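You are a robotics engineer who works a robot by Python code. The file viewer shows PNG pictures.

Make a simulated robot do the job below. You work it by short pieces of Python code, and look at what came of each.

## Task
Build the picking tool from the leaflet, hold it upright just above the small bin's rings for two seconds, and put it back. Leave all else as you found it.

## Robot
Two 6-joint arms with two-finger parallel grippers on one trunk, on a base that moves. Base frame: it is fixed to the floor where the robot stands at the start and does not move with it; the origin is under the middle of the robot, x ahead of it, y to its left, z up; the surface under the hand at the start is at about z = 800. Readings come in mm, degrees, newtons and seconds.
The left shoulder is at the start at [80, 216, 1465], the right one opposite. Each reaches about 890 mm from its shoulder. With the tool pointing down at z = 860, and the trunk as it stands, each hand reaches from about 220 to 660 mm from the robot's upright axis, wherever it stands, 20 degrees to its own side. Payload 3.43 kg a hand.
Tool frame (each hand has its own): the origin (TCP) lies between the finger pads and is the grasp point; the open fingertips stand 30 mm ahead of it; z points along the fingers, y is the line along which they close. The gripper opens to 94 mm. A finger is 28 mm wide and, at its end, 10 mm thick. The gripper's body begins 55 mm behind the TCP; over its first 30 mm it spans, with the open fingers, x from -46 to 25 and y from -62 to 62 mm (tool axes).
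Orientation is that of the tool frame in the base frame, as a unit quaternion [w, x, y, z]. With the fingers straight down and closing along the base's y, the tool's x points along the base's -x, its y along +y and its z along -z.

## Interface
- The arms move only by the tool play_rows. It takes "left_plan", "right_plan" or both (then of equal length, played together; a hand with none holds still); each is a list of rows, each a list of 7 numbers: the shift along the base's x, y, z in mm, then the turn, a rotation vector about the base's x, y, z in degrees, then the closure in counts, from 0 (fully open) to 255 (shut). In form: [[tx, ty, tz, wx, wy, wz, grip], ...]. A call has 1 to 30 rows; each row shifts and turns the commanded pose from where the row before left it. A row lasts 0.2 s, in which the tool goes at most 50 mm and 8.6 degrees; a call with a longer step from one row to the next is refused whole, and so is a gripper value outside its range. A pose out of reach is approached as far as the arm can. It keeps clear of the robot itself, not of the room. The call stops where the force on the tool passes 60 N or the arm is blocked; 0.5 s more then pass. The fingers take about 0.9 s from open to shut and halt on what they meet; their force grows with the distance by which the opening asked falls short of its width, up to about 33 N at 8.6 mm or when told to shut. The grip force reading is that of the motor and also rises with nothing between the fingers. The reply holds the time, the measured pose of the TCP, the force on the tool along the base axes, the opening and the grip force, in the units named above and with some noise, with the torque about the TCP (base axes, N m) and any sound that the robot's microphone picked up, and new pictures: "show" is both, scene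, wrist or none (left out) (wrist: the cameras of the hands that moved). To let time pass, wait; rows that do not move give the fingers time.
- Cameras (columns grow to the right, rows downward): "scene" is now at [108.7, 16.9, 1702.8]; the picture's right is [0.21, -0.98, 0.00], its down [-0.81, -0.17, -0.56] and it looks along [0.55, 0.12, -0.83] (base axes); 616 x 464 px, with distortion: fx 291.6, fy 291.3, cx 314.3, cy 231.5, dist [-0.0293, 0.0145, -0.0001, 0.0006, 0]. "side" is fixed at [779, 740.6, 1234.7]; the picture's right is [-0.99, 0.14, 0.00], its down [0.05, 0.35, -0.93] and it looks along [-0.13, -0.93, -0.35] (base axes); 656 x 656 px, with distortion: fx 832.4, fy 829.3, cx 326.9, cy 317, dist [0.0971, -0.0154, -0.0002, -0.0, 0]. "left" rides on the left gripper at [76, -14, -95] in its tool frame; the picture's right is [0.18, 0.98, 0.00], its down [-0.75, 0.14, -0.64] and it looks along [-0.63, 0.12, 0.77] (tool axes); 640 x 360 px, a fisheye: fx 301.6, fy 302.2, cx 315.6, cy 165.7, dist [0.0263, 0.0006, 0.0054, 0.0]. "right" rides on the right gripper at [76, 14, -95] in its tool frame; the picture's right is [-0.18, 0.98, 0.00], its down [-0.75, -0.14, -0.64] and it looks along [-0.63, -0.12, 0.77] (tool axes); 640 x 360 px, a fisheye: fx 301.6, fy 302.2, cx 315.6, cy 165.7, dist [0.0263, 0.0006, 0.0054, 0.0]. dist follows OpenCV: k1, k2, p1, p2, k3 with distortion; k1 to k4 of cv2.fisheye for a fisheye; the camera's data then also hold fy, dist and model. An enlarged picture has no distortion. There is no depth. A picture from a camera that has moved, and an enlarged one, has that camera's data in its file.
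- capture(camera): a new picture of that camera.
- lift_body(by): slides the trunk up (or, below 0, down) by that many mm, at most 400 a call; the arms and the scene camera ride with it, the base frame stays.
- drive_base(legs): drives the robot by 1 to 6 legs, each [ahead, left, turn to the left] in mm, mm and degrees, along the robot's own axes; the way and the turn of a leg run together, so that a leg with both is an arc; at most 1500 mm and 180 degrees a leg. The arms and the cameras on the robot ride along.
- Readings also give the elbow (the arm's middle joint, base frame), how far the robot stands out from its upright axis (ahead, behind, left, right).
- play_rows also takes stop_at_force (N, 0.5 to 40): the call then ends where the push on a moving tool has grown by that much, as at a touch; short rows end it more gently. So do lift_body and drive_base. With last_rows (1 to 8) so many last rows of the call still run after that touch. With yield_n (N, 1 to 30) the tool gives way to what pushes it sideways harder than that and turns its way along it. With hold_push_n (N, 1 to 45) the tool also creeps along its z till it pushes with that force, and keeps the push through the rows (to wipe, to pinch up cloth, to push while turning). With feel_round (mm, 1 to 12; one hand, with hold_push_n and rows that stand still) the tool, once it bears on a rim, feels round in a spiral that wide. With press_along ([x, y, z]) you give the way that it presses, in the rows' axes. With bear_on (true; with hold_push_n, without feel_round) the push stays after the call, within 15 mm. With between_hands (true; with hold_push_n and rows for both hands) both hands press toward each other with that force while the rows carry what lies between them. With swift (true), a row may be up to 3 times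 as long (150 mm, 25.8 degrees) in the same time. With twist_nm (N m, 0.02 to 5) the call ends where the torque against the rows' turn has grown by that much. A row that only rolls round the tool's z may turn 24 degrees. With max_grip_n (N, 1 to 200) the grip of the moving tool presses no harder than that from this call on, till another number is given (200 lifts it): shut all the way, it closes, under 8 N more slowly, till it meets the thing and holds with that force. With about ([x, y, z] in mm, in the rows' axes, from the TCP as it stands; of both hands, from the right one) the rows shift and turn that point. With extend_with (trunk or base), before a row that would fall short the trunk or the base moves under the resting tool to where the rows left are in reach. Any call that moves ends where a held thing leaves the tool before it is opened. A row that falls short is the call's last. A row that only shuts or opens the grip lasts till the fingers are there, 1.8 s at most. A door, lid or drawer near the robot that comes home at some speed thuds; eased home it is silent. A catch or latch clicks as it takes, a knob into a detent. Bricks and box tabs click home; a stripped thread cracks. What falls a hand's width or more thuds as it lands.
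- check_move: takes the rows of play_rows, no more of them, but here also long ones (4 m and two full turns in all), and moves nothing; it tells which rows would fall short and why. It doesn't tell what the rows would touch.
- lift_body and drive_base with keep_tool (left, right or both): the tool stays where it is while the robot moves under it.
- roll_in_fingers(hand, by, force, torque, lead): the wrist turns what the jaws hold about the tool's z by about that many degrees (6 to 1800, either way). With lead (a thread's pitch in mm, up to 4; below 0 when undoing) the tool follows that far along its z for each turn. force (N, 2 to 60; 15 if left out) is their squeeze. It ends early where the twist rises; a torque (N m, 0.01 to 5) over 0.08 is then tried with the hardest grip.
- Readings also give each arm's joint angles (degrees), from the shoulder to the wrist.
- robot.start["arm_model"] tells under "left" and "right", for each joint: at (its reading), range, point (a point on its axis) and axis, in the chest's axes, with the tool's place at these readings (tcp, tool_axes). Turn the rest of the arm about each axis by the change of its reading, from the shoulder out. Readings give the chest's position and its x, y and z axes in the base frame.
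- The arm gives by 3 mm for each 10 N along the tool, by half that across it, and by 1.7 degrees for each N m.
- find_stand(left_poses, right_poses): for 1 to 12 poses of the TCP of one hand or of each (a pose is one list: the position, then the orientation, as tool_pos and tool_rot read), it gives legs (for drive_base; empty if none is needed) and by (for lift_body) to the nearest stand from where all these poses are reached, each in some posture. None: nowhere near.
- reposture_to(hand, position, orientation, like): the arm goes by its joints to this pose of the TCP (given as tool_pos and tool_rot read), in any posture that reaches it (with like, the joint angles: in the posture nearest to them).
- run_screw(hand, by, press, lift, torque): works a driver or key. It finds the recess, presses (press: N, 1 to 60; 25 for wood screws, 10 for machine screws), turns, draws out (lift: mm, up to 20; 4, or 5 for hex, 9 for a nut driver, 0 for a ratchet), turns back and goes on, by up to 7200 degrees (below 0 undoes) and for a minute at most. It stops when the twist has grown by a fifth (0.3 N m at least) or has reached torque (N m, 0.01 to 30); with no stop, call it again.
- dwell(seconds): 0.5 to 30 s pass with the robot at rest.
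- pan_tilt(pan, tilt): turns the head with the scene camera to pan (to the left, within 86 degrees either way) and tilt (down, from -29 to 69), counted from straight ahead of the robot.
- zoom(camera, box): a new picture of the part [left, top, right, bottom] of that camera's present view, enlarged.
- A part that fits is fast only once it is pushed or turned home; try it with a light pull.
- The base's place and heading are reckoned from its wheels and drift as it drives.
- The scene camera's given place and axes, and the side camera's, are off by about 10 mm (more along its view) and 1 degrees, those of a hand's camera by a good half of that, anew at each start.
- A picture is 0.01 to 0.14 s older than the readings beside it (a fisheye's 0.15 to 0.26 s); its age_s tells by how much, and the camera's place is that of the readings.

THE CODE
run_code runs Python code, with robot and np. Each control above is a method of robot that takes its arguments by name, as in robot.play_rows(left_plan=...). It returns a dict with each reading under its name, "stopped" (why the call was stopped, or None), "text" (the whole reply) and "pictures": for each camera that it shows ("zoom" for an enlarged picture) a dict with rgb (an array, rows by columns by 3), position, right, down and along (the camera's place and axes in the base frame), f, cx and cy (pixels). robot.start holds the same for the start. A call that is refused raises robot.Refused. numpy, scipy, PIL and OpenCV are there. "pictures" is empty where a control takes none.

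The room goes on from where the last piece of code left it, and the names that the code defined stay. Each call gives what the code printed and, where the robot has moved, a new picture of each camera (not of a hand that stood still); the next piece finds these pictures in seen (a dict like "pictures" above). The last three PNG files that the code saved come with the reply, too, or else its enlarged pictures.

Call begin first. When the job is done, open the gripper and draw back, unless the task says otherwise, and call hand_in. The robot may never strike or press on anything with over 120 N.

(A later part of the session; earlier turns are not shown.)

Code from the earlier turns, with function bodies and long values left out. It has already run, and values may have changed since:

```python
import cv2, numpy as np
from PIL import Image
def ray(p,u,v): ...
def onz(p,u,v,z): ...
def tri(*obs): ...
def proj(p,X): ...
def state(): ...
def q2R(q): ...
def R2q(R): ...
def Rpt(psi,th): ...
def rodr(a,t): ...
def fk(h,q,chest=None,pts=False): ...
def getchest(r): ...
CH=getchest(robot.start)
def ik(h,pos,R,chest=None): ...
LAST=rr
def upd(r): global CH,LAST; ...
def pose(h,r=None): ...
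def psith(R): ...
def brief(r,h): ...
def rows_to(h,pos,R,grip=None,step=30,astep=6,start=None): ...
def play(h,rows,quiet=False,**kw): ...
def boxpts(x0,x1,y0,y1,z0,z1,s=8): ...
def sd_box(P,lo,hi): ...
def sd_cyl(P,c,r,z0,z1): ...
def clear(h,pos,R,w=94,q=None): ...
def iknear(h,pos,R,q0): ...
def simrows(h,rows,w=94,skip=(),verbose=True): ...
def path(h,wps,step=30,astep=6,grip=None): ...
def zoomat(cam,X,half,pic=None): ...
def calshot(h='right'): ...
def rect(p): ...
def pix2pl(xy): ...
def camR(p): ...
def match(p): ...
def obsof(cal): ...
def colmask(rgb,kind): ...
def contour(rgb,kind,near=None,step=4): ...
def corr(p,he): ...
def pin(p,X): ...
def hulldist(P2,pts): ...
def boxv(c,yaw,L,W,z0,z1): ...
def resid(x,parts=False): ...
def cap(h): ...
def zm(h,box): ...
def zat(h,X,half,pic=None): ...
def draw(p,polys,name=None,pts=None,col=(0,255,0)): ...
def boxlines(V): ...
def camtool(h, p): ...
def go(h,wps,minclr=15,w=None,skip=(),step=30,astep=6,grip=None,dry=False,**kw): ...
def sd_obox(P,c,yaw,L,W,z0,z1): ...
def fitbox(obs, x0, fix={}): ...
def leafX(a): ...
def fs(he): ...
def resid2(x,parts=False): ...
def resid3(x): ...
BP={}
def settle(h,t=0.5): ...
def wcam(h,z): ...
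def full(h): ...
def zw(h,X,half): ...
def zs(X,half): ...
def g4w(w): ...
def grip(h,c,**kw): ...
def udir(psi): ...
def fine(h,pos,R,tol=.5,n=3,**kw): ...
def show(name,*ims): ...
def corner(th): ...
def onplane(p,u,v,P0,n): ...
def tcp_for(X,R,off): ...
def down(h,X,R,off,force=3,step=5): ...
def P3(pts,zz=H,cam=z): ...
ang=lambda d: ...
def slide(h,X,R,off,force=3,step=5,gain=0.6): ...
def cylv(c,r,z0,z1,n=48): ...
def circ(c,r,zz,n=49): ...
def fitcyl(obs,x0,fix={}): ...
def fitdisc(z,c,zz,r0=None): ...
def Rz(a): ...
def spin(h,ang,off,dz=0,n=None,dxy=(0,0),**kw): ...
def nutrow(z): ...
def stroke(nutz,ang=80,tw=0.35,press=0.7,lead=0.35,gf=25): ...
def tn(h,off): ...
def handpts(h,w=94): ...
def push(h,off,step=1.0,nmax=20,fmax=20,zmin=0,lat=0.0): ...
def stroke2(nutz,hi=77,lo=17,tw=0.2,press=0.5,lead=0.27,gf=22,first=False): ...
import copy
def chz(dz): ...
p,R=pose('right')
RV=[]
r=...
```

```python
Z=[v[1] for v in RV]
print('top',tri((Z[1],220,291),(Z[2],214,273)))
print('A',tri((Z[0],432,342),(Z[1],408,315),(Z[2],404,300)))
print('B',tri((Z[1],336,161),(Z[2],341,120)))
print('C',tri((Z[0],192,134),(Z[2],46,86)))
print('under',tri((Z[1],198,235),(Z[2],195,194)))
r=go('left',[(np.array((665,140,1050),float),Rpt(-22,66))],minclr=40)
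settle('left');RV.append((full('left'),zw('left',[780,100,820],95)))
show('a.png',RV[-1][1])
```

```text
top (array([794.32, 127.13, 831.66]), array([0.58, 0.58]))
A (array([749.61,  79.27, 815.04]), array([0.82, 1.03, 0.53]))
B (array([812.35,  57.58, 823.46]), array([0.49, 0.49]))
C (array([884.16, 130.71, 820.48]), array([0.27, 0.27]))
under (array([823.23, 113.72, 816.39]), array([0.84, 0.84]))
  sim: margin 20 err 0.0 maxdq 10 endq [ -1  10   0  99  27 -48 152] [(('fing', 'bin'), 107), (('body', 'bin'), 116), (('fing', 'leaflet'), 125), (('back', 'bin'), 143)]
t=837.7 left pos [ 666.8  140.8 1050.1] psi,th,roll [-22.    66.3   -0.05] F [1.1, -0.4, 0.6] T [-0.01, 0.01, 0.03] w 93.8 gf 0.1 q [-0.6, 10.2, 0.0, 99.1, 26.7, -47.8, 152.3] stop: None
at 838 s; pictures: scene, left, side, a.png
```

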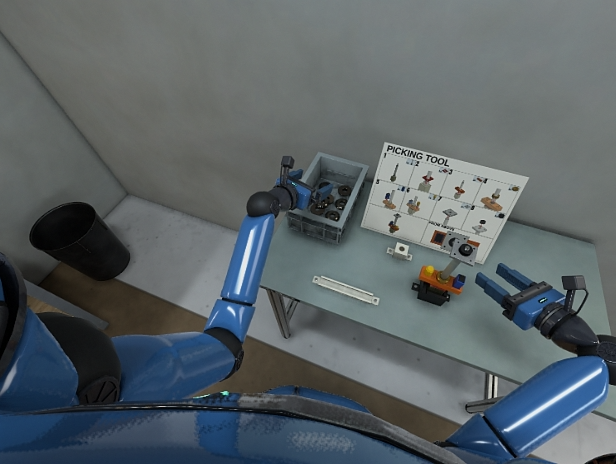

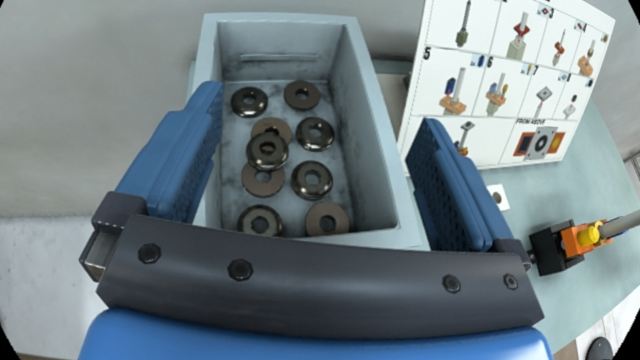

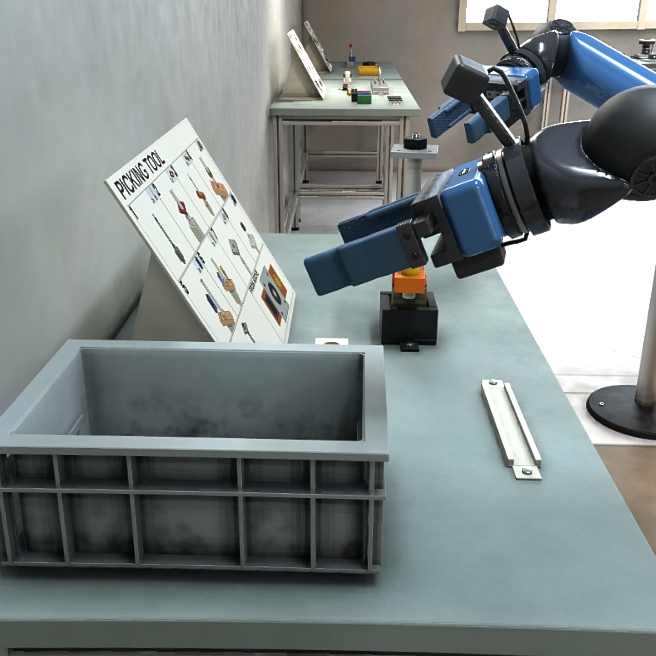

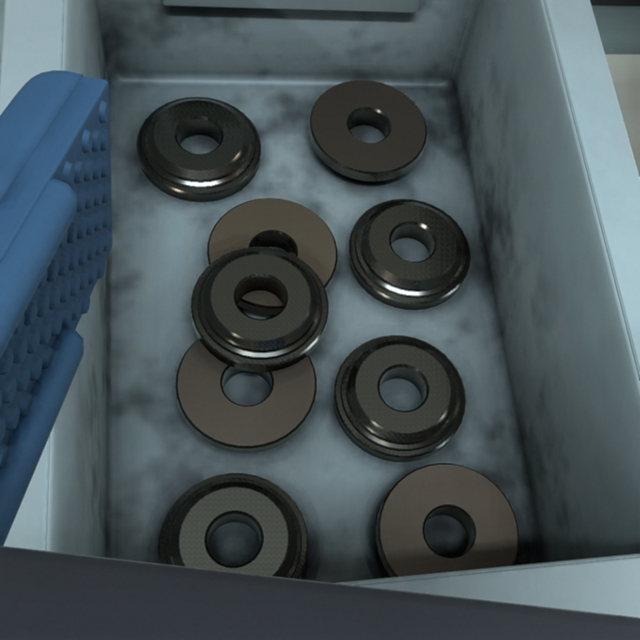

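```python
Z=[v[1] for v in RV]
print('top',tri((Z[1],220,291),(Z[2],214,273),(Z[3],261,296)))
print('A',tri((Z[0],432,342),(Z[1],408,315),(Z[2],404,300),(Z[3],403,388)))
print('B',tri((Z[1],336,161),(Z[2],341,120),(Z[3],412,242)))
print('C',tri((Z[0],192,134),(Z[2],46,86),(Z[3],198,134)))
for n,(u,v,z) in dict(top=(261,296,833),D=(368,125,819),u1=(273,249,819),u2=(247,383,819),E=(234,538,819),F=(449,531,819)).items(): print(n,onz(Z[3],u,v,z))
print('dia',np.linalg.norm(onz(Z[3],177,385,819)-onz(Z[3],316,385,819)),np.linalg.norm(onz(Z[3],192,308,823)-onz(Z[3],328,308,823)))
OBSPOSE=pose('left')
# left hand back out of the way
r=go('left',[(np.array((560,230,1080),float),Rpt(-35,70))],minclr=40)
RG=Rpt(42,86);XG=np.array([528.4,-271.7,1016.])
r=grip('right',g4w(60))
p,R=pose('right')
r=go('right',[(XG-RG[:,2]*100+[0,0,25],Rpt(40,80)),(XG-RG[:,2]*70,RG)],minclr=15,w=60)
```

```text
top (array([794.69, 126.64, 830.06]), array([0.79, 0.45, 0.35]))
A (array([749.58,  79.22, 814.95]), array([0.79, 1.08, 0.49, 0.17]))
B (array([813.76,  55.3 , 817.89]), array([1.29, 0.43, 0.87]))
C (array([884.54, 131.02, 819.5 ]), array([0.74, 0.19, 0.85]))
top [792.93 126.81 833.  ]
D [875.99  56.41 819.  ]
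u1 [820.92 114.46 819.  ]
u2 [764.37 139.03 819.  ]
E [706.69 157.63 819.  ]
F [688.36  81.08 819.  ]
dia 52.751044605541445 53.31535263698303
  sim: margin 26 err 0.0 maxdq 7 endq [ 21   1   0 114  56 -70 127] [(('fing', 'bin'), 114), (('body', 'bin'), 134), (('back', 'bin'), 172), (('fing', 'leaflet'), 194)]
t=839.8 left pos [ 560.8  227.9 1079.8] psi,th,roll [-34.73  70.33   0.18] F [-0.2, 0.1, 0.2] T [0.02, -0.02, 0.01] w 93.8 gf 0.1 q [20.9, 0.3, 0.0, 113.9, 56.0, -69.7, 126.7] stop: None
t=840.8 right pos [ 451.2 -328.5 1075.8] psi,th,roll [35.19 67.51 -0.29] F [0.3, 0.6, -0.2] T [0.01, 0.0, -0.04] w 59.8 gf 0.0 q [45.8, -4.6, 0.0, 120.1, 66.0, -91.8, 117.1] stop: None
  sim: margin 24 err 0.0 maxdq 5 endq [ 45  -2   0  96  86 -87  94] [(('fing', 'plate'), 20), (('fing', 'shaft'), 39), (('fing', 'blue'), 68), (('body', 'plate'), 86)]
t=842.4 right pos [ 474.9 -318.5 1020.4] psi,th,roll [41.8  86.3   0.15] F [-0.6, -0.8, -0.2] T [0.03, -0.02, -0.01] w 59.8 gf 0.1 q [44.6, -2.4, 0.0, 96.0, 86.0, -86.5, 93.6] stop: None
at 842 s; pictures: scene, right, left, side
```

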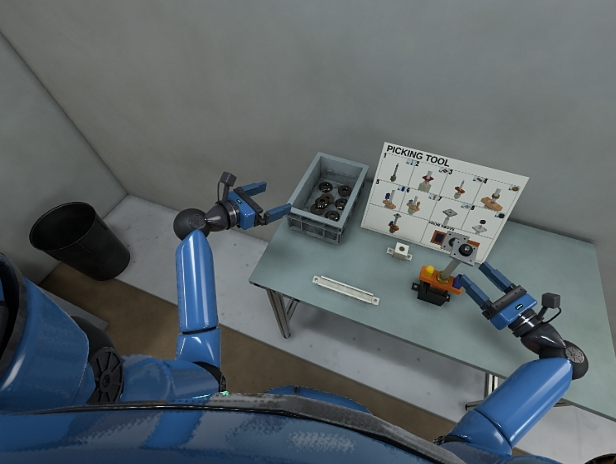

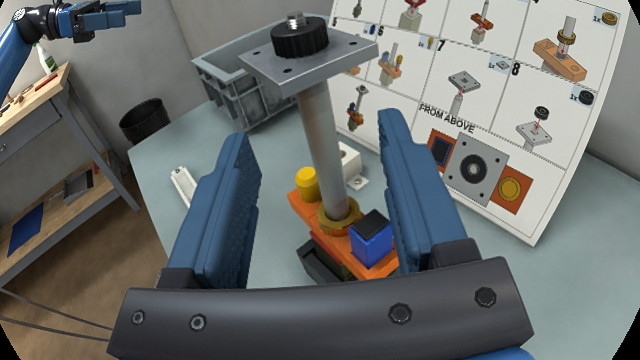

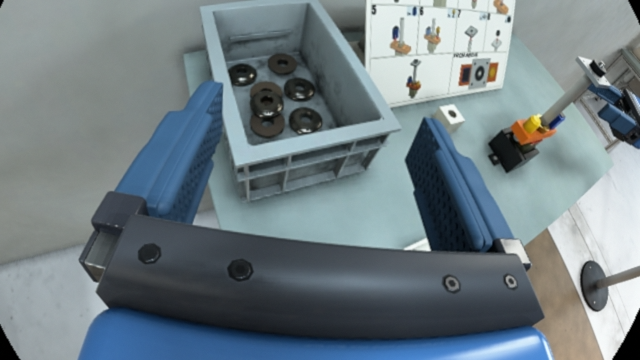

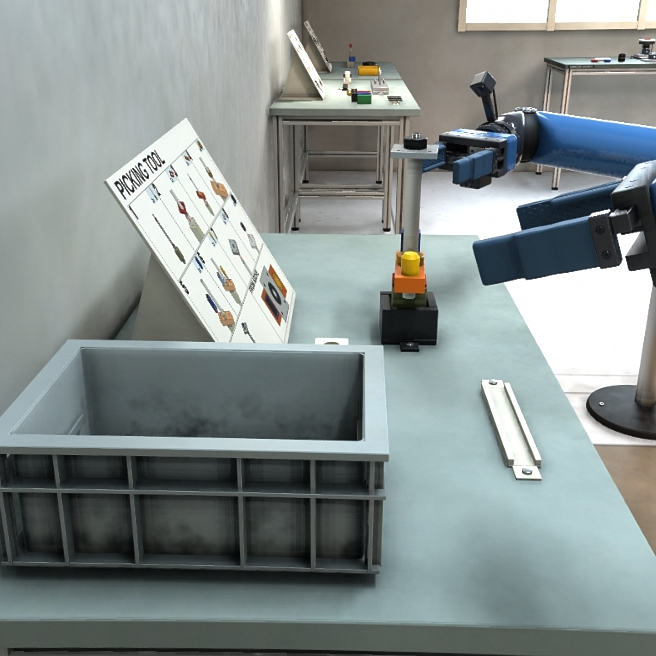

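```python
p,R=settle('right')
r=play('right',rows_to('right',XG-RG[:,2]*25,RG,step=10,start=(p,R)),stop_at_force=3)
p,R=settle('right')
r=play('right',rows_to('right',XG,RG,step=5,start=(p,R)),stop_at_force=3)
p,R=fine('right',XG,RG,tol=.7,n=2,stop_at_force=3)
a=zs([528,-272,1020],55)
show('a.png',a)
```

```text
t=845.2 right pos [ 510.2 -286.6 1019.1] psi,th,roll [41.7  86.04  0.14] F [-0.2, 0.6, -0.2] T [0.0, 0.01, -0.01] w 59.8 gf 0.0 q [36.9, -1.4, 0.0, 94.7, 85.4, -78.8, 94.1] stop: None
t=847.0 right pos [ 529.  -273.4 1014.4] psi,th,roll [42.06 86.19  0.19] F [0.5, 0.8, -0.5] T [0.01, 0.0, 0.01] w 59.8 gf 0.0 q [33.2, 0.0, 0.0, 92.5, 85.4, -75.7, 93.4] stop: None
fine right [ 528.26 -270.82 1016.1 ] [42.26 86.18  0.13] err [ 0.14 -0.88 -0.1 ]
at 850 s; pictures: scene, right, side, a.png
```

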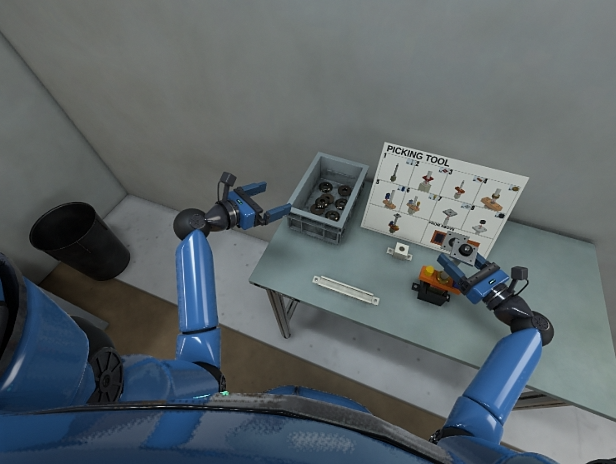

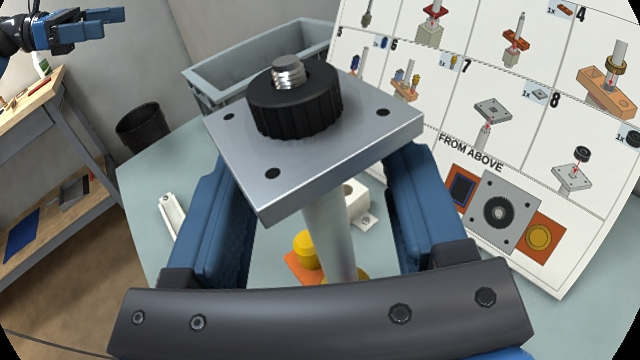

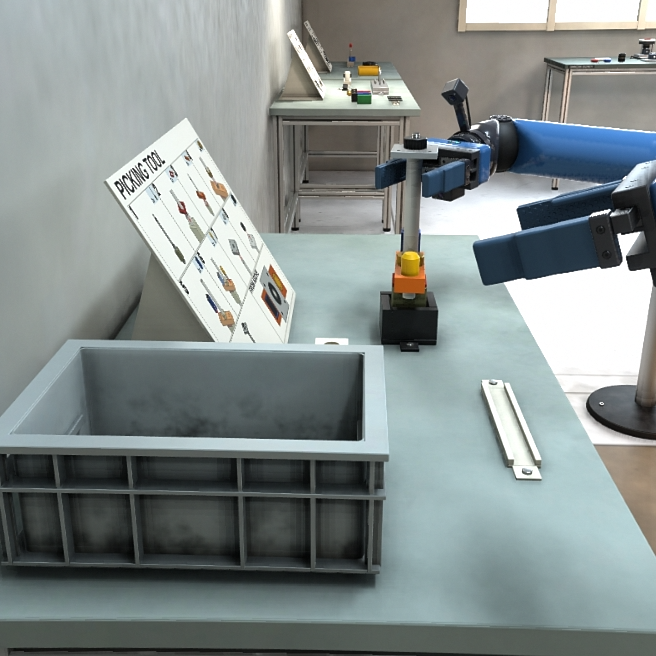

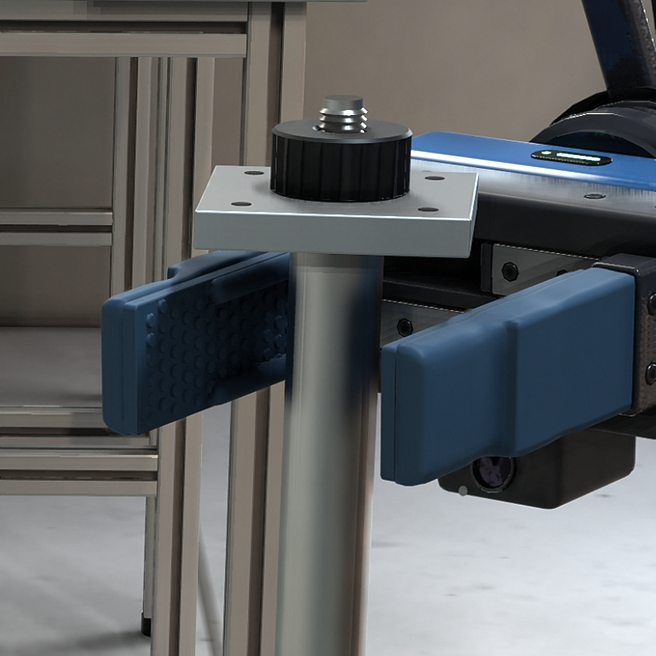

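```python
REF=dict(whole=zs([528,-272,935],125),base=zs([528,-272,860],50),top=zs([528,-272,1020],55))
r=grip('right',g4w(30))
r=grip('right',255,max_grip_n=200)
p,R=settle('right',1.0);print(p,psith(R),LAST['right_wrist_force'],LAST['right_ft_torque'])
a=zs([528,-272,1020],55);b=zs([528,-272,860],50)
show('a.png',REF['top'],a);show('b.png',REF['base'],b)
```

```text
t=850.8 right pos [ 529.  -270.8 1016.4] psi,th,roll [42.28 86.23  0.1 ] F [0.2, 0.4, -0.7] T [-0.01, 0.06, -0.02] w 29.8 gf 0.0 q [33.0, -0.5, 0.0, 93.1, 85.3, -75.4, 93.6] stop: None
t=851.8 right pos [ 528.8 -271.1 1017.1] psi,th,roll [42.21 86.2   0.18] F [2.7, -1.2, 1.3] T [0.05, -0.05, 0.01] w 23.7 gf 32.7 q [33.1, -0.4, 0.0, 93.1, 85.4, -75.5, 93.6] stop: None
[ 528.3  -271.23 1016.53] [42.26 86.21  0.18] [1.5, -0.3, 1.5] [0.07, -0.07, 0.06]
at 853 s; pictures: scene, right, side, a.png, b.png
```

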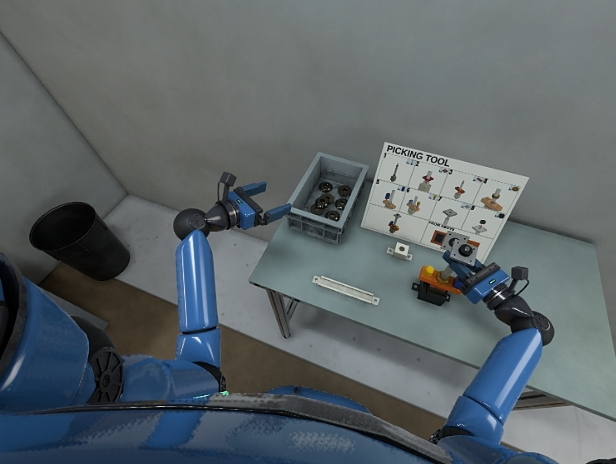

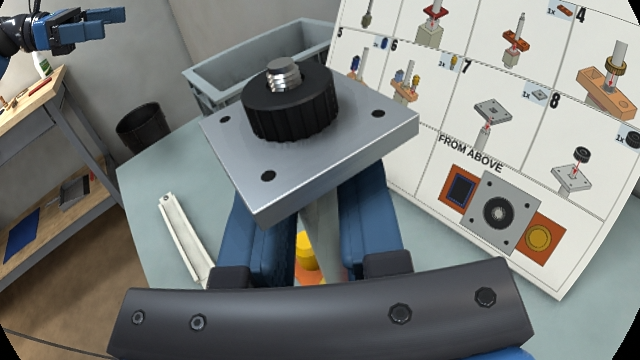

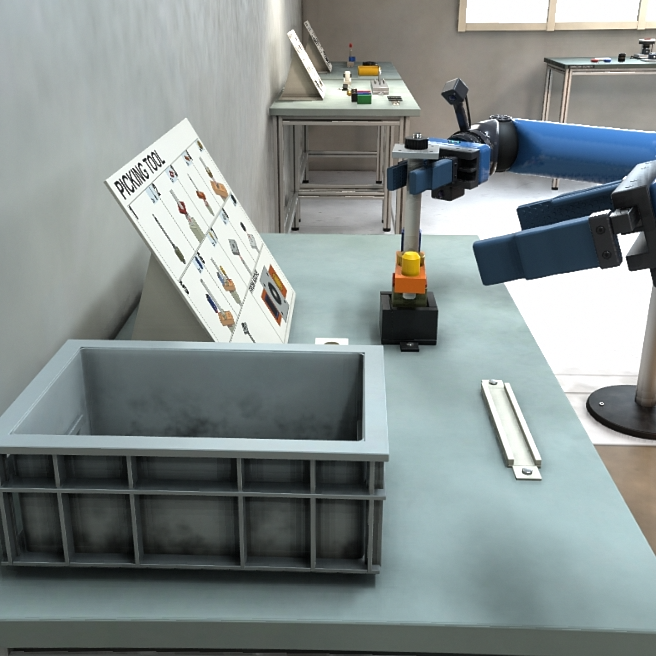

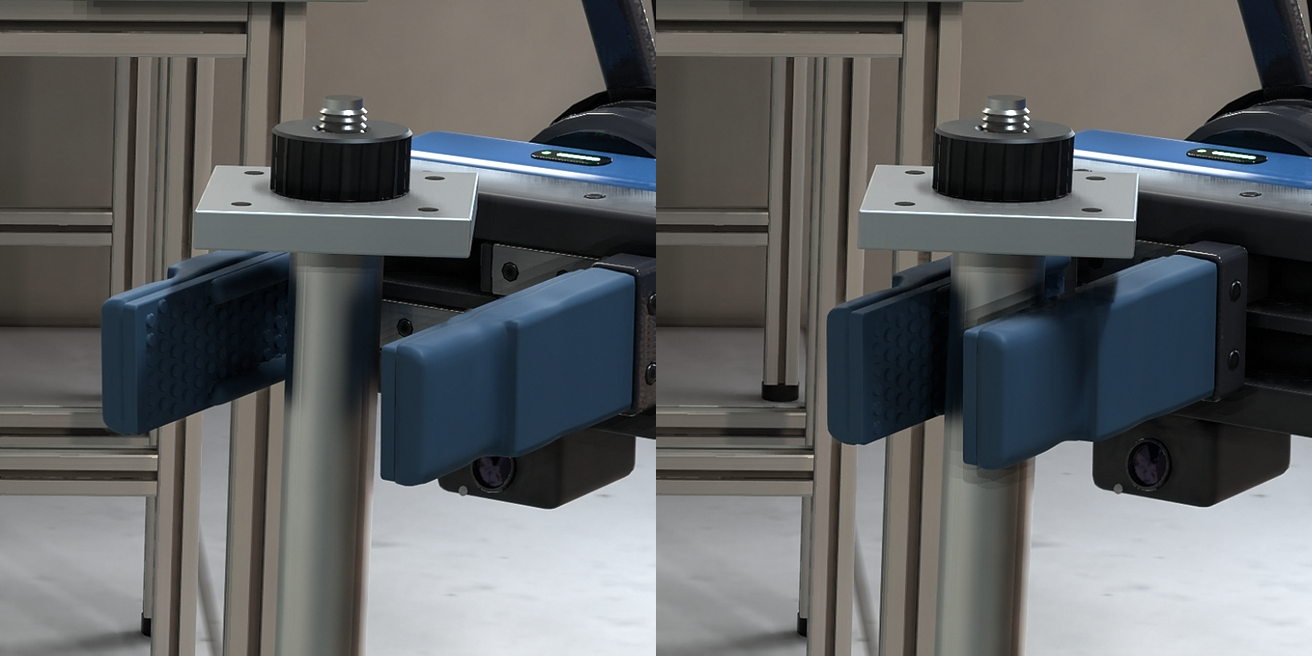

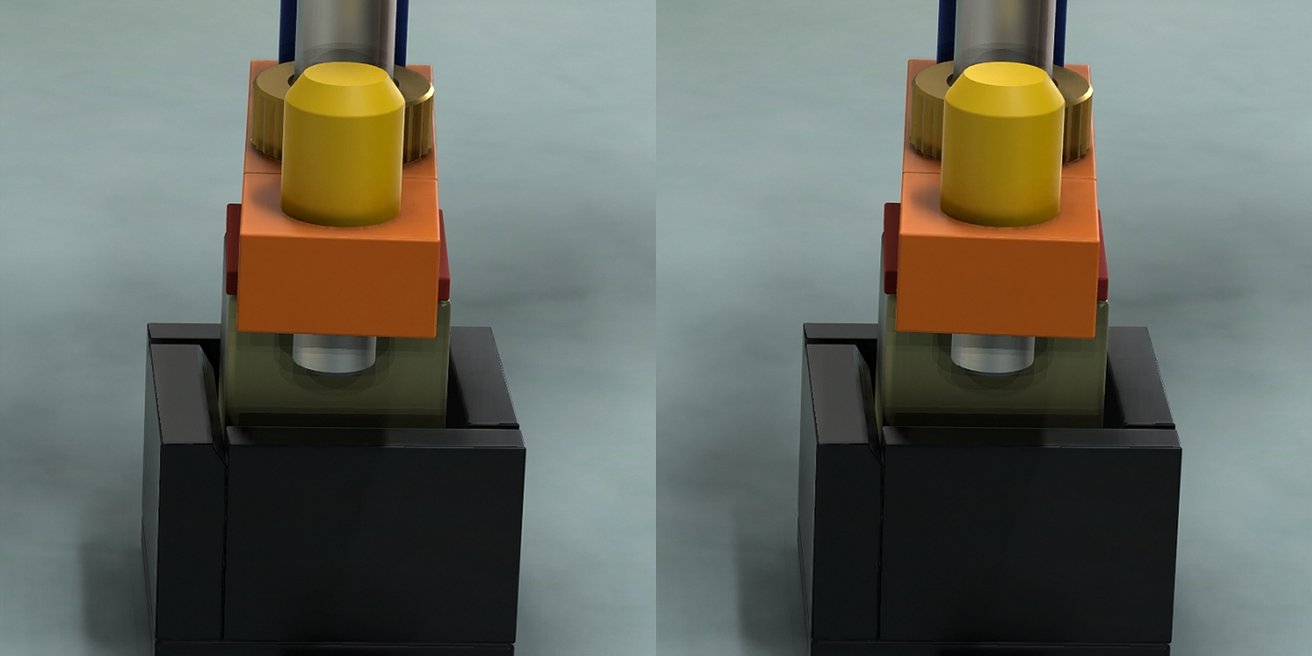

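```python
print(LAST['right_grip_width'],LAST['right_gripper_force'])
r=grip('right',255)
p,R=settle('right',1.0);print(p,psith(R),LAST['right_wrist_force'],LAST['right_ft_torque'],LAST['right_grip_width'])
a=wcam('right',robot.zoom(camera='right',box=[230,150,400,320])['pictures']['zoom'])
t=REF['top']
print('shaft dia',np.linalg.norm(onplane(t,285,400,np.array([528,-272,1000.]),np.array([0.24,0.97,0]))-onplane(t,378,400,np.array([528,-272,1000.]),np.array([0.24,0.97,0]))) if True else '')
show('a.png',a)
```

```text
23.7 32.8
t=853.3 right pos [ 528.8 -271.1 1017.2] psi,th,roll [42.39 86.12  0.15] F [1.7, -0.2, 1.6] T [0.0, -0.07, 0.04] w 23.7 gf 32.9 q [33.1, -0.4, 0.0, 93.1, 85.4, -75.6, 93.6] stop: None
[ 528.21 -271.18 1016.54] [42.3  86.23  0.14] [2.4, -1.1, 1.2] [0.02, -0.04, 0.07] 23.7
shaft dia 19.3580676791272
at 854 s; pictures: scene, side, a.png
```

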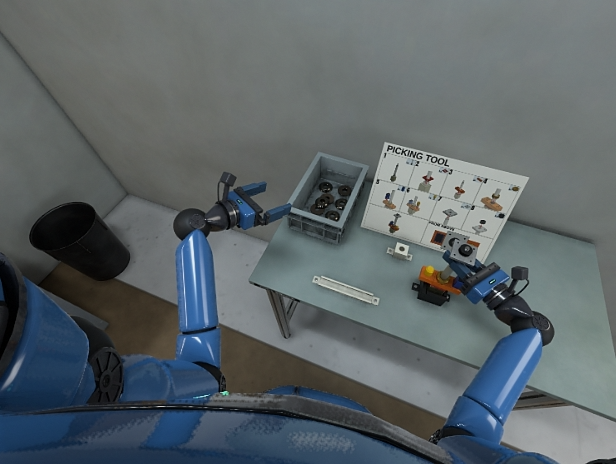

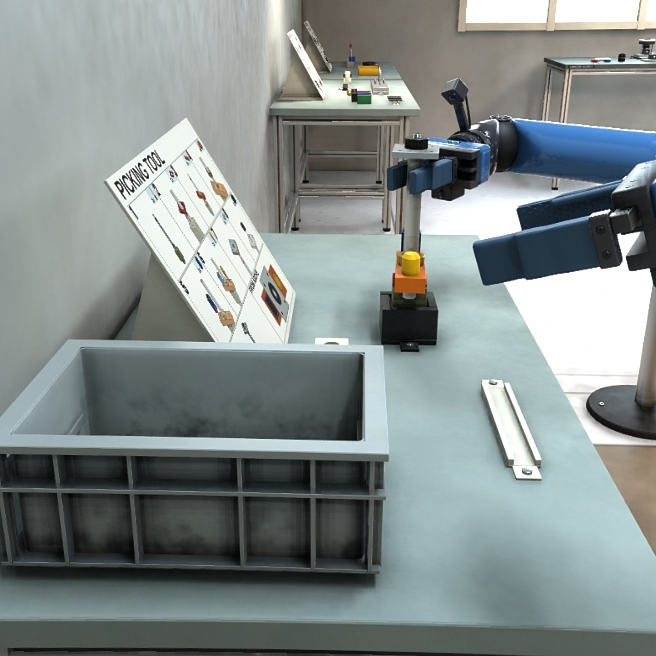

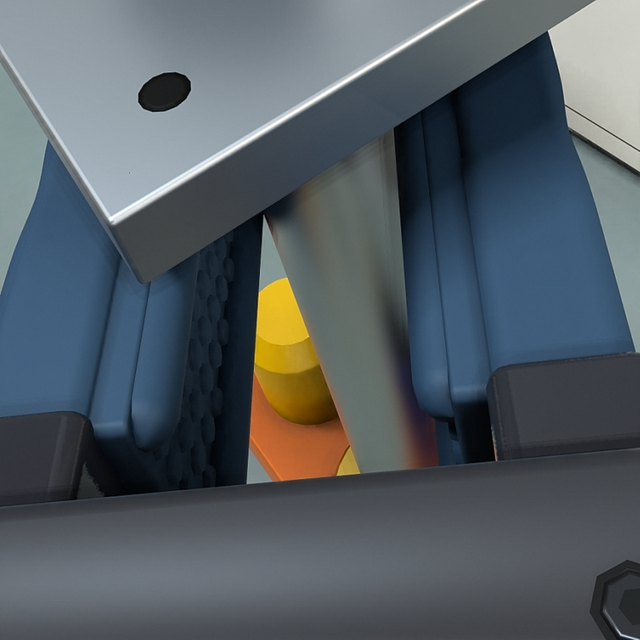

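```python
p,R=BP['right'][:2]
t=REF['top']
# far finger = which side?
for s in (1,-1):
    print(s,proj(t,p+R@np.array([0,s*30,30])),proj(t,p+R@np.array([0,s*30,0])))
s=1 if proj(t,p+R@np.array([0,30,30]))[0,0]<proj(t,p+R@np.array([0,-30,30]))[0,0] else -1
for n,(u,v) in dict(railtop=(213,296),railbot=(207,392),tiptop=(135,305),tipbot=(135,430)).items():
    X=onplane(t,u,v,p+R@np.array([0,s*30,0]),R[:,1]);print(n,R.T@(X-p))
im=Image.fromarray(t['rgb'][230:460,80:330]).resize((1000,920),Image.LANCZOS);im=np.clip(np.array(im).astype(float)*2.2,0,255).astype(np.uint8)
show('a.png',im)
```

```text
1 [[129.91 358.9 ]] [[214.41 327.52]]
-1 [[370.75 399.66]] [[453.33 366.35]]
railtop [ 6.87 30.    0.45]
railbot [-13.32  30.     2.81]
tiptop [10.94 30.   28.01]
tipbot [-15.5   30.    28.53]
at 854 s; pictures: a.png
```

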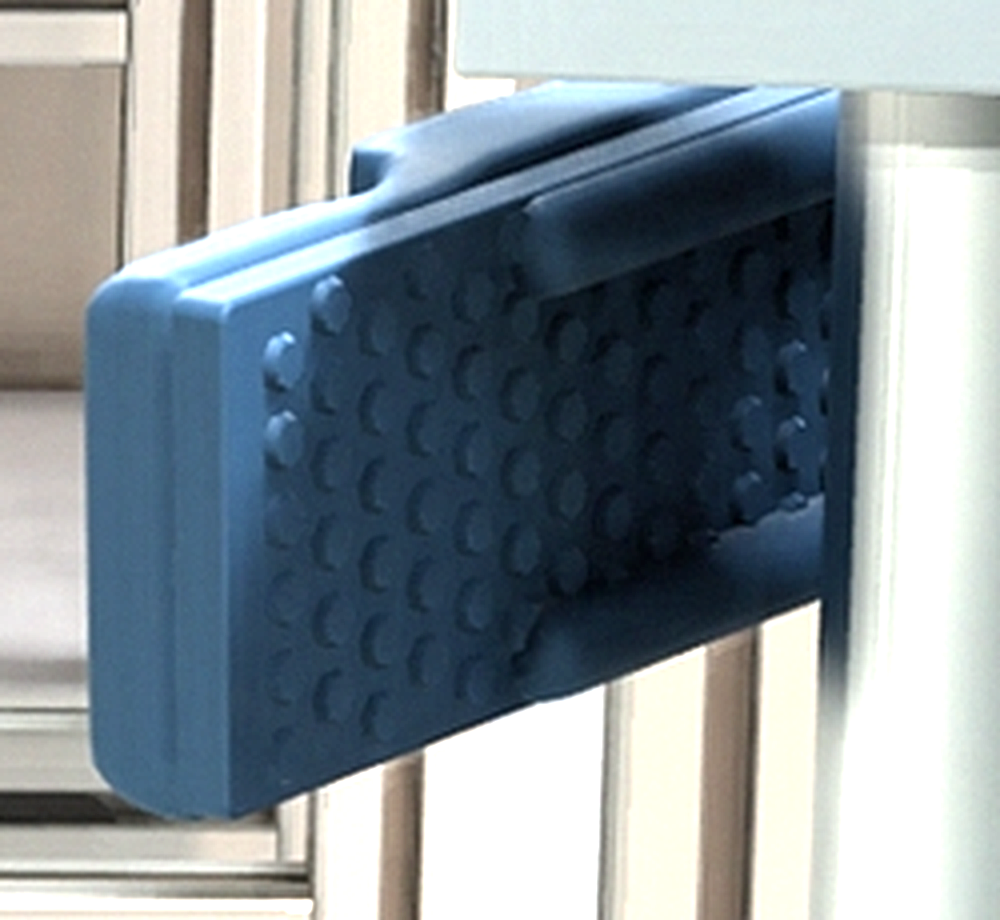

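```python
r=grip('right',g4w(40))
XS=np.array([528.6,-271.4,1011.])   # point on shaft axis
XG2=XS+udir(42)*10
p,R=settle('right')
r=play('right',rows_to('right',XG2,RG,step=4,start=(p,R)),stop_at_force=3)
p,R=fine('right',XG2,RG,tol=.6,n=2,stop_at_force=3)
r=grip('right',g4w(28))
r=grip('right',255,max_grip_n=200)
p,R=settle('right',1.0);print(p,psith(R),LAST['right_wrist_force'],LAST['right_ft_torque'],LAST['right_grip_width'])
a=zs([528,-272,1020],55)
show('a.png',REF['top'],a)
```

```text
t=855.3 right pos [ 528.8 -270.2 1016.8] psi,th,roll [41.98 86.22  0.11] F [0.0, 0.4, 0.3] T [0.0, 0.01, 0.0] w 40.7 gf 0.1 q [32.9, -0.6, 0.0, 93.3, 85.4, -75.1, 93.6] stop: None
t=856.9 right pos [ 533.5 -265.5 1009.2] psi,th,roll [41.88 86.12  0.16] F [-0.1, 0.8, 0.2] T [0.0, 0.01, 0.0] w 40.7 gf 0.1 q [31.7, -0.1, 0.0, 91.6, 85.6, -73.8, 92.6] stop: None
fine right [ 536.87 -264.16 1012.03] [41.96 85.87 -0.08] err [-0.84 -0.55 -1.03]
t=860.4 right pos [ 536.  -264.3 1010.6] psi,th,roll [41.87 85.87 -0.1 ] F [0.7, 0.1, -0.3] T [0.0, -0.03, -0.03] w 27.9 gf 0.0 q [31.3, 0.1, 0.0, 91.9, 85.0, -73.5, 93.5] stop: None
t=861.4 right pos [ 537.8 -265.1 1012.9] psi,th,roll [41.87 85.72 -0.16] F [-0.5, 0.7, 0.3] T [0.01, -0.01, -0.01] w 23.8 gf 33.3 q [31.3, 0.1, 0.0, 92.0, 85.0, -73.5, 93.6] stop: None
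[ 536.92 -264.79 1012.42] [42.04 85.78 -0.11] [-0.2, 0.1, -0.8] [0.06, -0.01, 0.02] 23.8
at 862 s; pictures: scene, right, side, a.png
```

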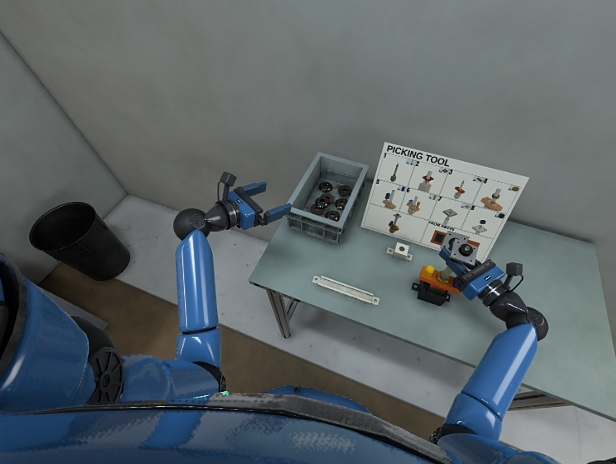

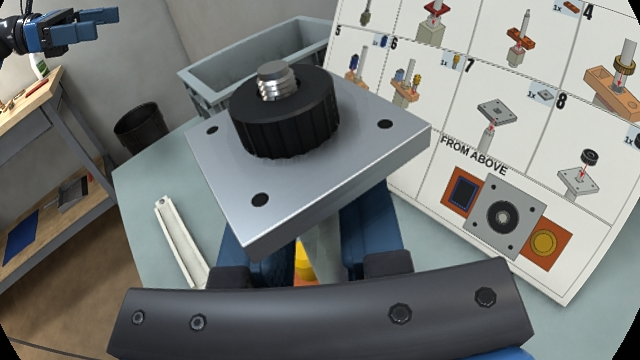

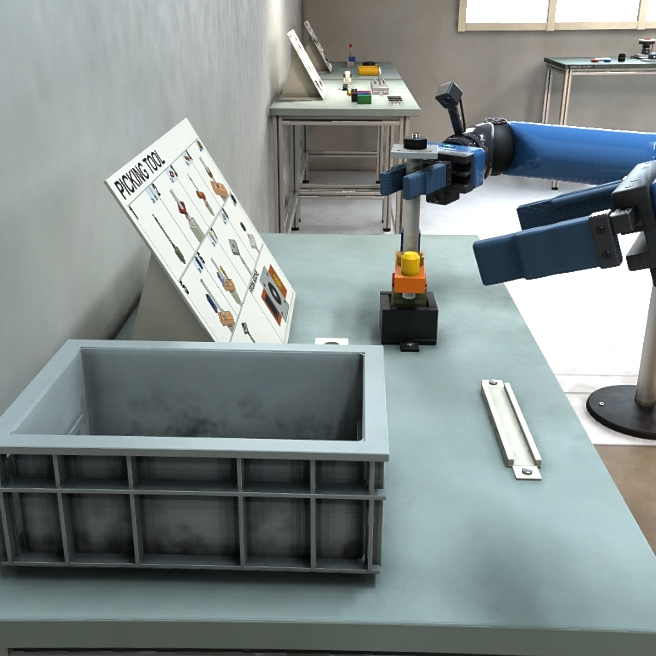

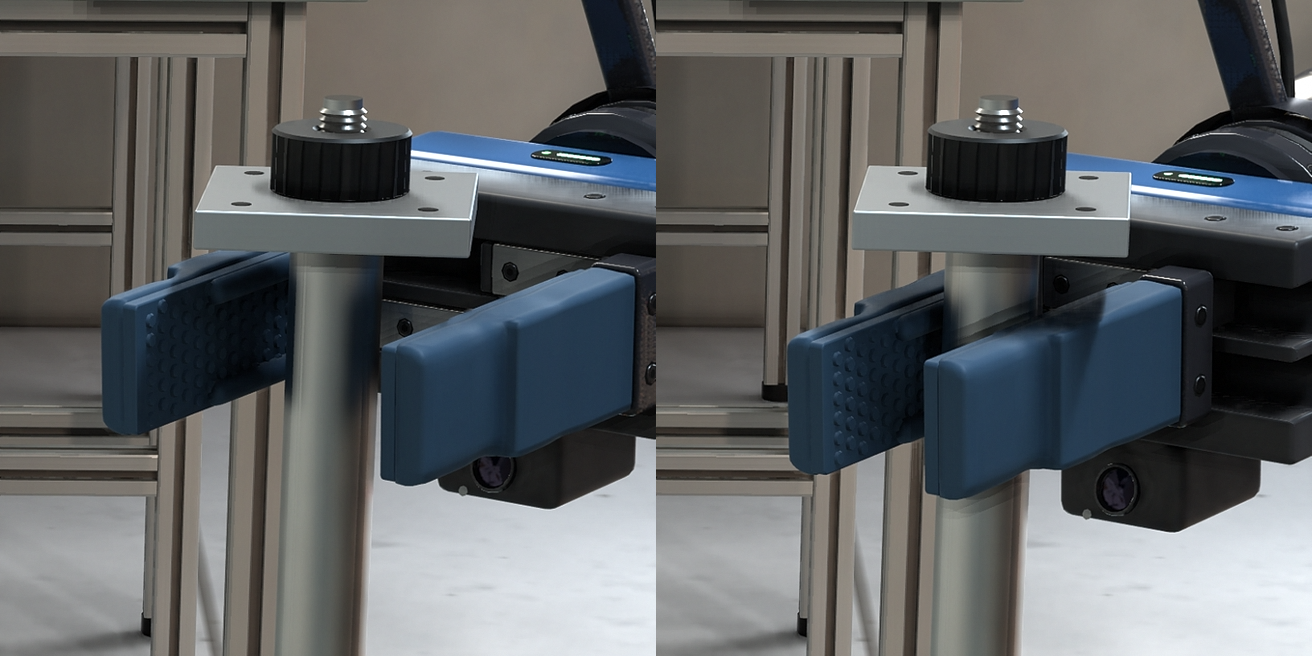

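```python
P0,R0=settle('right',1.0);REF['wrist']=full('right');REF['wz']=wcam('right',robot.zoom(camera='right',box=[170,40,440,310])['pictures']['zoom'])
print(P0,psith(R0))
FT=R0.T@(np.array([528.3,-272.1,806.])-P0)   # foot in tool frame
LIFT=[]
for dz,n in [(3,3),(4,2),(8,3),(12,3),(14,3),(14,3),(15,3)]:
    r=play('right',[[0,0,dz/n,0,0,0,255]]*n+[[0,0,0,0,0,0,255]]*3,quiet=True,stop_at_force=18)
    p,R=pose('right');F=r.get('right_mean force',r['right_wrist_force'])
    print(p-P0,psith(R),'F',F,'T',r['right_ft_torque'],r['right_grip_width'])
    LIFT.append((p,R))
    if r['stopped'] or np.hypot(F[0],F[1])>5 or F[2]<-20: break
p,R=settle('right')
a=zs([528,-272,885],60);b=wcam('right',robot.zoom(camera='right',box=[170,40,440,310])['pictures']['zoom'])
show('a.png',a);show('b.png',REF['wz'],b)
```

```text
[ 536.93 -264.78 1012.45] [42.05 85.82 -0.1 ]
[ 0.57  0.78 -0.65] [42.04 85.71 -0.35] F [-0.47, 0.28, -8.82] T [0.11, -0.06, -0.03] 23.8
[1.47 0.78 5.15] [41.87 85.72 -0.16] F [0.07, -0.69, -9.28] T [0.06, -0.1, 0.0] 23.8
[-1.53  2.28 14.45] [42.06 85.68  0.16] F [-0.08, -0.48, -9.04] T [-0.17, -0.09, 0.06] 23.8
[ 0.17  0.58 26.15] [41.97 85.83 -0.21] F [0.24, 0.1, -9.41] T [0.07, -0.08, 0.02] 23.8
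[-0.43 -1.32 38.55] [41.97 85.83 -0.21] F [0.11, -0.48, -8.89] T [0.08, -0.1, -0.02] 23.8
[ 1.57  1.38 54.45] [41.94 85.9  -0.18] F [-0.03, 0.4, -8.92] T [0.05, -0.06, 0.0] 23.8
[ 1.57  0.88 69.75] [41.86 85.93 -0.25] F [0.03, 0.07, -9.42] T [0.09, -0.09, 0.0] 23.8
at 874 s; pictures: scene, right, side, a.png, b.png
```

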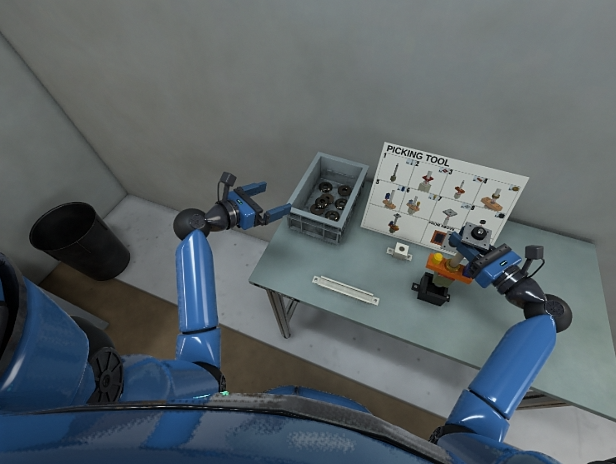

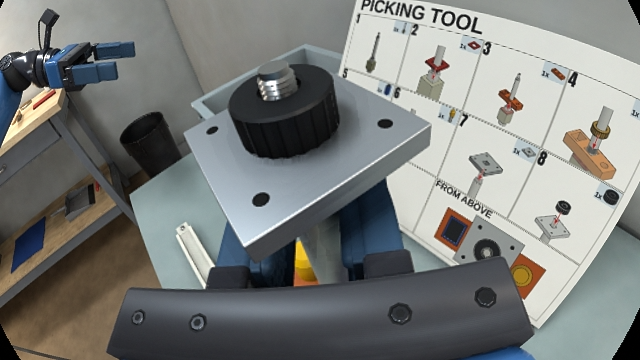

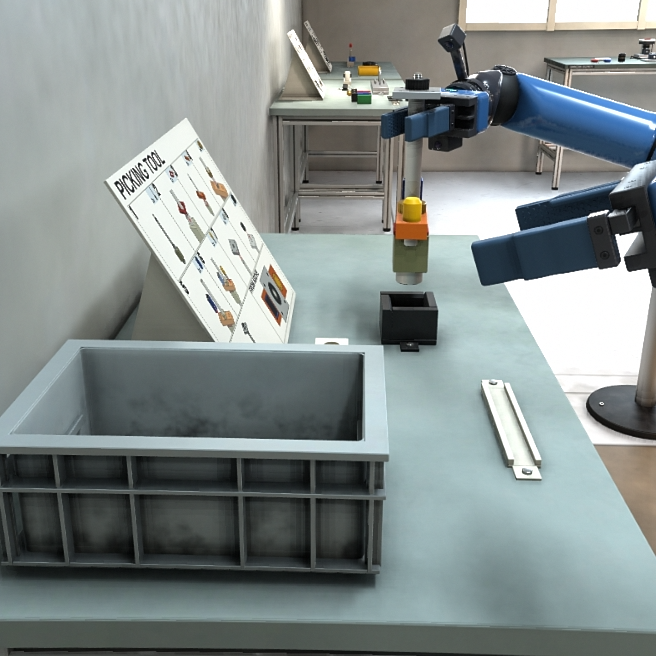

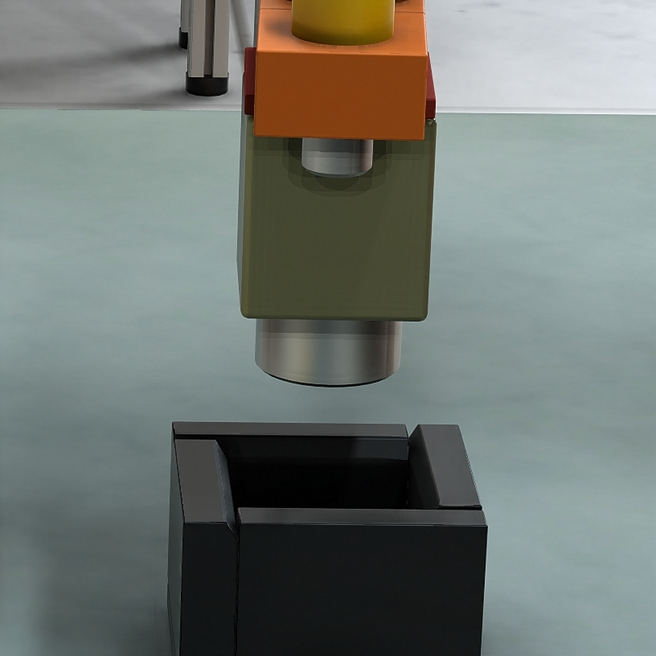

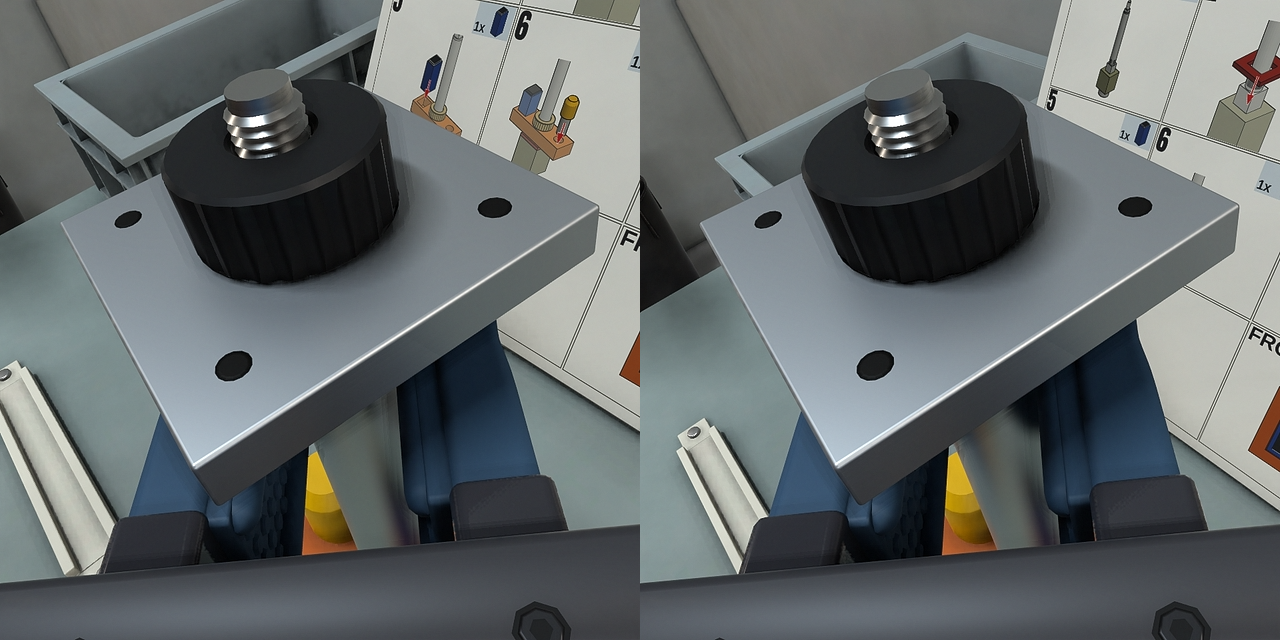

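```python
P1,R1=p,R;REF['out']=a
n=udir(76)
ax=p+R@FT
l=onplane(a,255,366,ax,n);rr=onplane(a,401,366,ax,n);rad=np.linalg.norm(l-rr)/2
fr=onplane(a,328,386.5,ax+n*rad,n)
print('foot model',ax,'l,r',l,rr,'rad',rad,'front bottom',fr,'lift',p-P0)
print('olive bottom',onplane(a,334,320,ax+n*22,n),'stand top front',onplane(a,360,525,np.array([528.3,-272.1,0])+udir(80.5)*33,udir(80.5)))
FT=R.T@(np.array([ax[0],ax[1],fr[2]])-p);print(FT)
r=play('right',[[0,0,10,0,0,0,255]]*9)
print(pose('right')[0]+pose('right')[1]@FT)
```

```text
foot model [ 529.04 -270.96  875.6 ] l,r [ 545.52 -275.06  875.73] [ 511.74 -266.64  877.08] rad 17.418190257767552 front bottom [ 532.56 -253.88  877.21] lift [ 0.99  0.58 69.61]
olive bottom [ 532.89 -249.24  895.25] stand top front [ 527.28 -238.47  847.78]
[-205.12    0.      3.65]
t=876.2 right pos [ 538.  -261.8 1171.4] psi,th,roll [41.79 85.9  -0.18] F [-0.2, 0.5, -9.2] T [0.09, -0.05, 0.0] w 23.8 gf 32.8 q [31.1, 4.5, 0.0, 116.5, 77.5, -77.8, 123.1] stop: None
[ 529.37 -268.68  966.54]
at 876 s; pictures: scene, right, side
```

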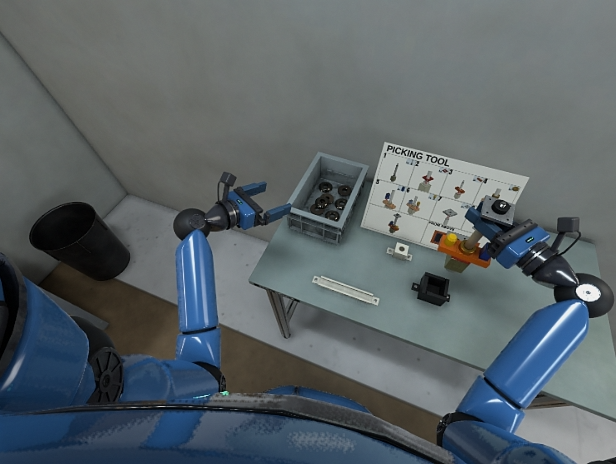

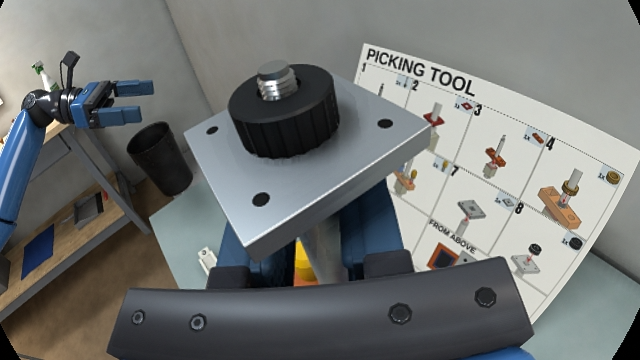

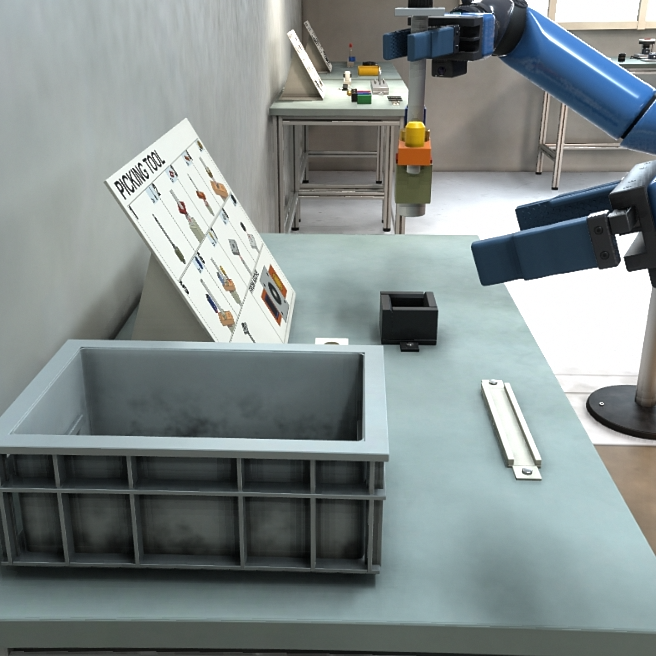

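```python
HOV=np.array([790.5,106,846.])
p,R=pose('right')
mid=np.array([640,-70,1172.])
r=go('right',[(mid,R0)],minclr=25,w=24,skip=('shaft','bar','blue','pin','plate'),step=14)
for dz in [0,-60,-90,-120]:
    out=[]
    for X in [mid,tcp_for(HOV+[0,0,120],R0,FT),tcp_for(HOV,R0,FT)]:
        s=ik('right',np.array(X,float),R0,chz(dz))
        out.append(' | '.join('%s m%d'%(np.round(q[[0,1,3,4,5,6]]).astype(int).tolist(),m) for q,m in s if (q[4]>0)) if s else 'none')
    print(dz,out)
```

```text
sim: margin 30 err 0.0 maxdq 2 endq [ -1  12   0 107  57 -51 132] [(('fing', 'leaflet'), 203), (('body', 'leaflet'), 221), (('arm', 'stand'), 226), (('body', 'stand'), 233)]
t=880.0 right pos [ 639.4  -72.  1172.7] psi,th,roll [42.39 85.76  0.18] F [-0.7, 0.3, -8.7] T [0.06, -0.1, -0.01] w 23.8 gf 33.1 q [-0.8, 11.9, 0.0, 106.7, 57.6, -51.7, 131.8] stop: None
0 ['[-1, 12, 107, 57, -51, 132] m39', '[-19, 44, 54, 64, -26, 117] m51', 'none']
-60 ['[-1, 16, 113, 51, -57, 143] m29', '[-19, 45, 62, 49, -31, 134] m38', '[-19, 46, 40, 90, -23, 89] m38']
-90 ['[-1, 19, 115, 49, -60, 147] m24', '[-19, 47, 65, 44, -34, 139] m32', '[-19, 44, 48, 75, -24, 105] m45']
-120 ['[-1, 22, 117, 47, -64, 151] m20', '[-19, 48, 67, 41, -37, 144] m27', '[-19, 44, 54, 64, -26, 117] m51']
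at 880 s; pictures: scene, right, side
```

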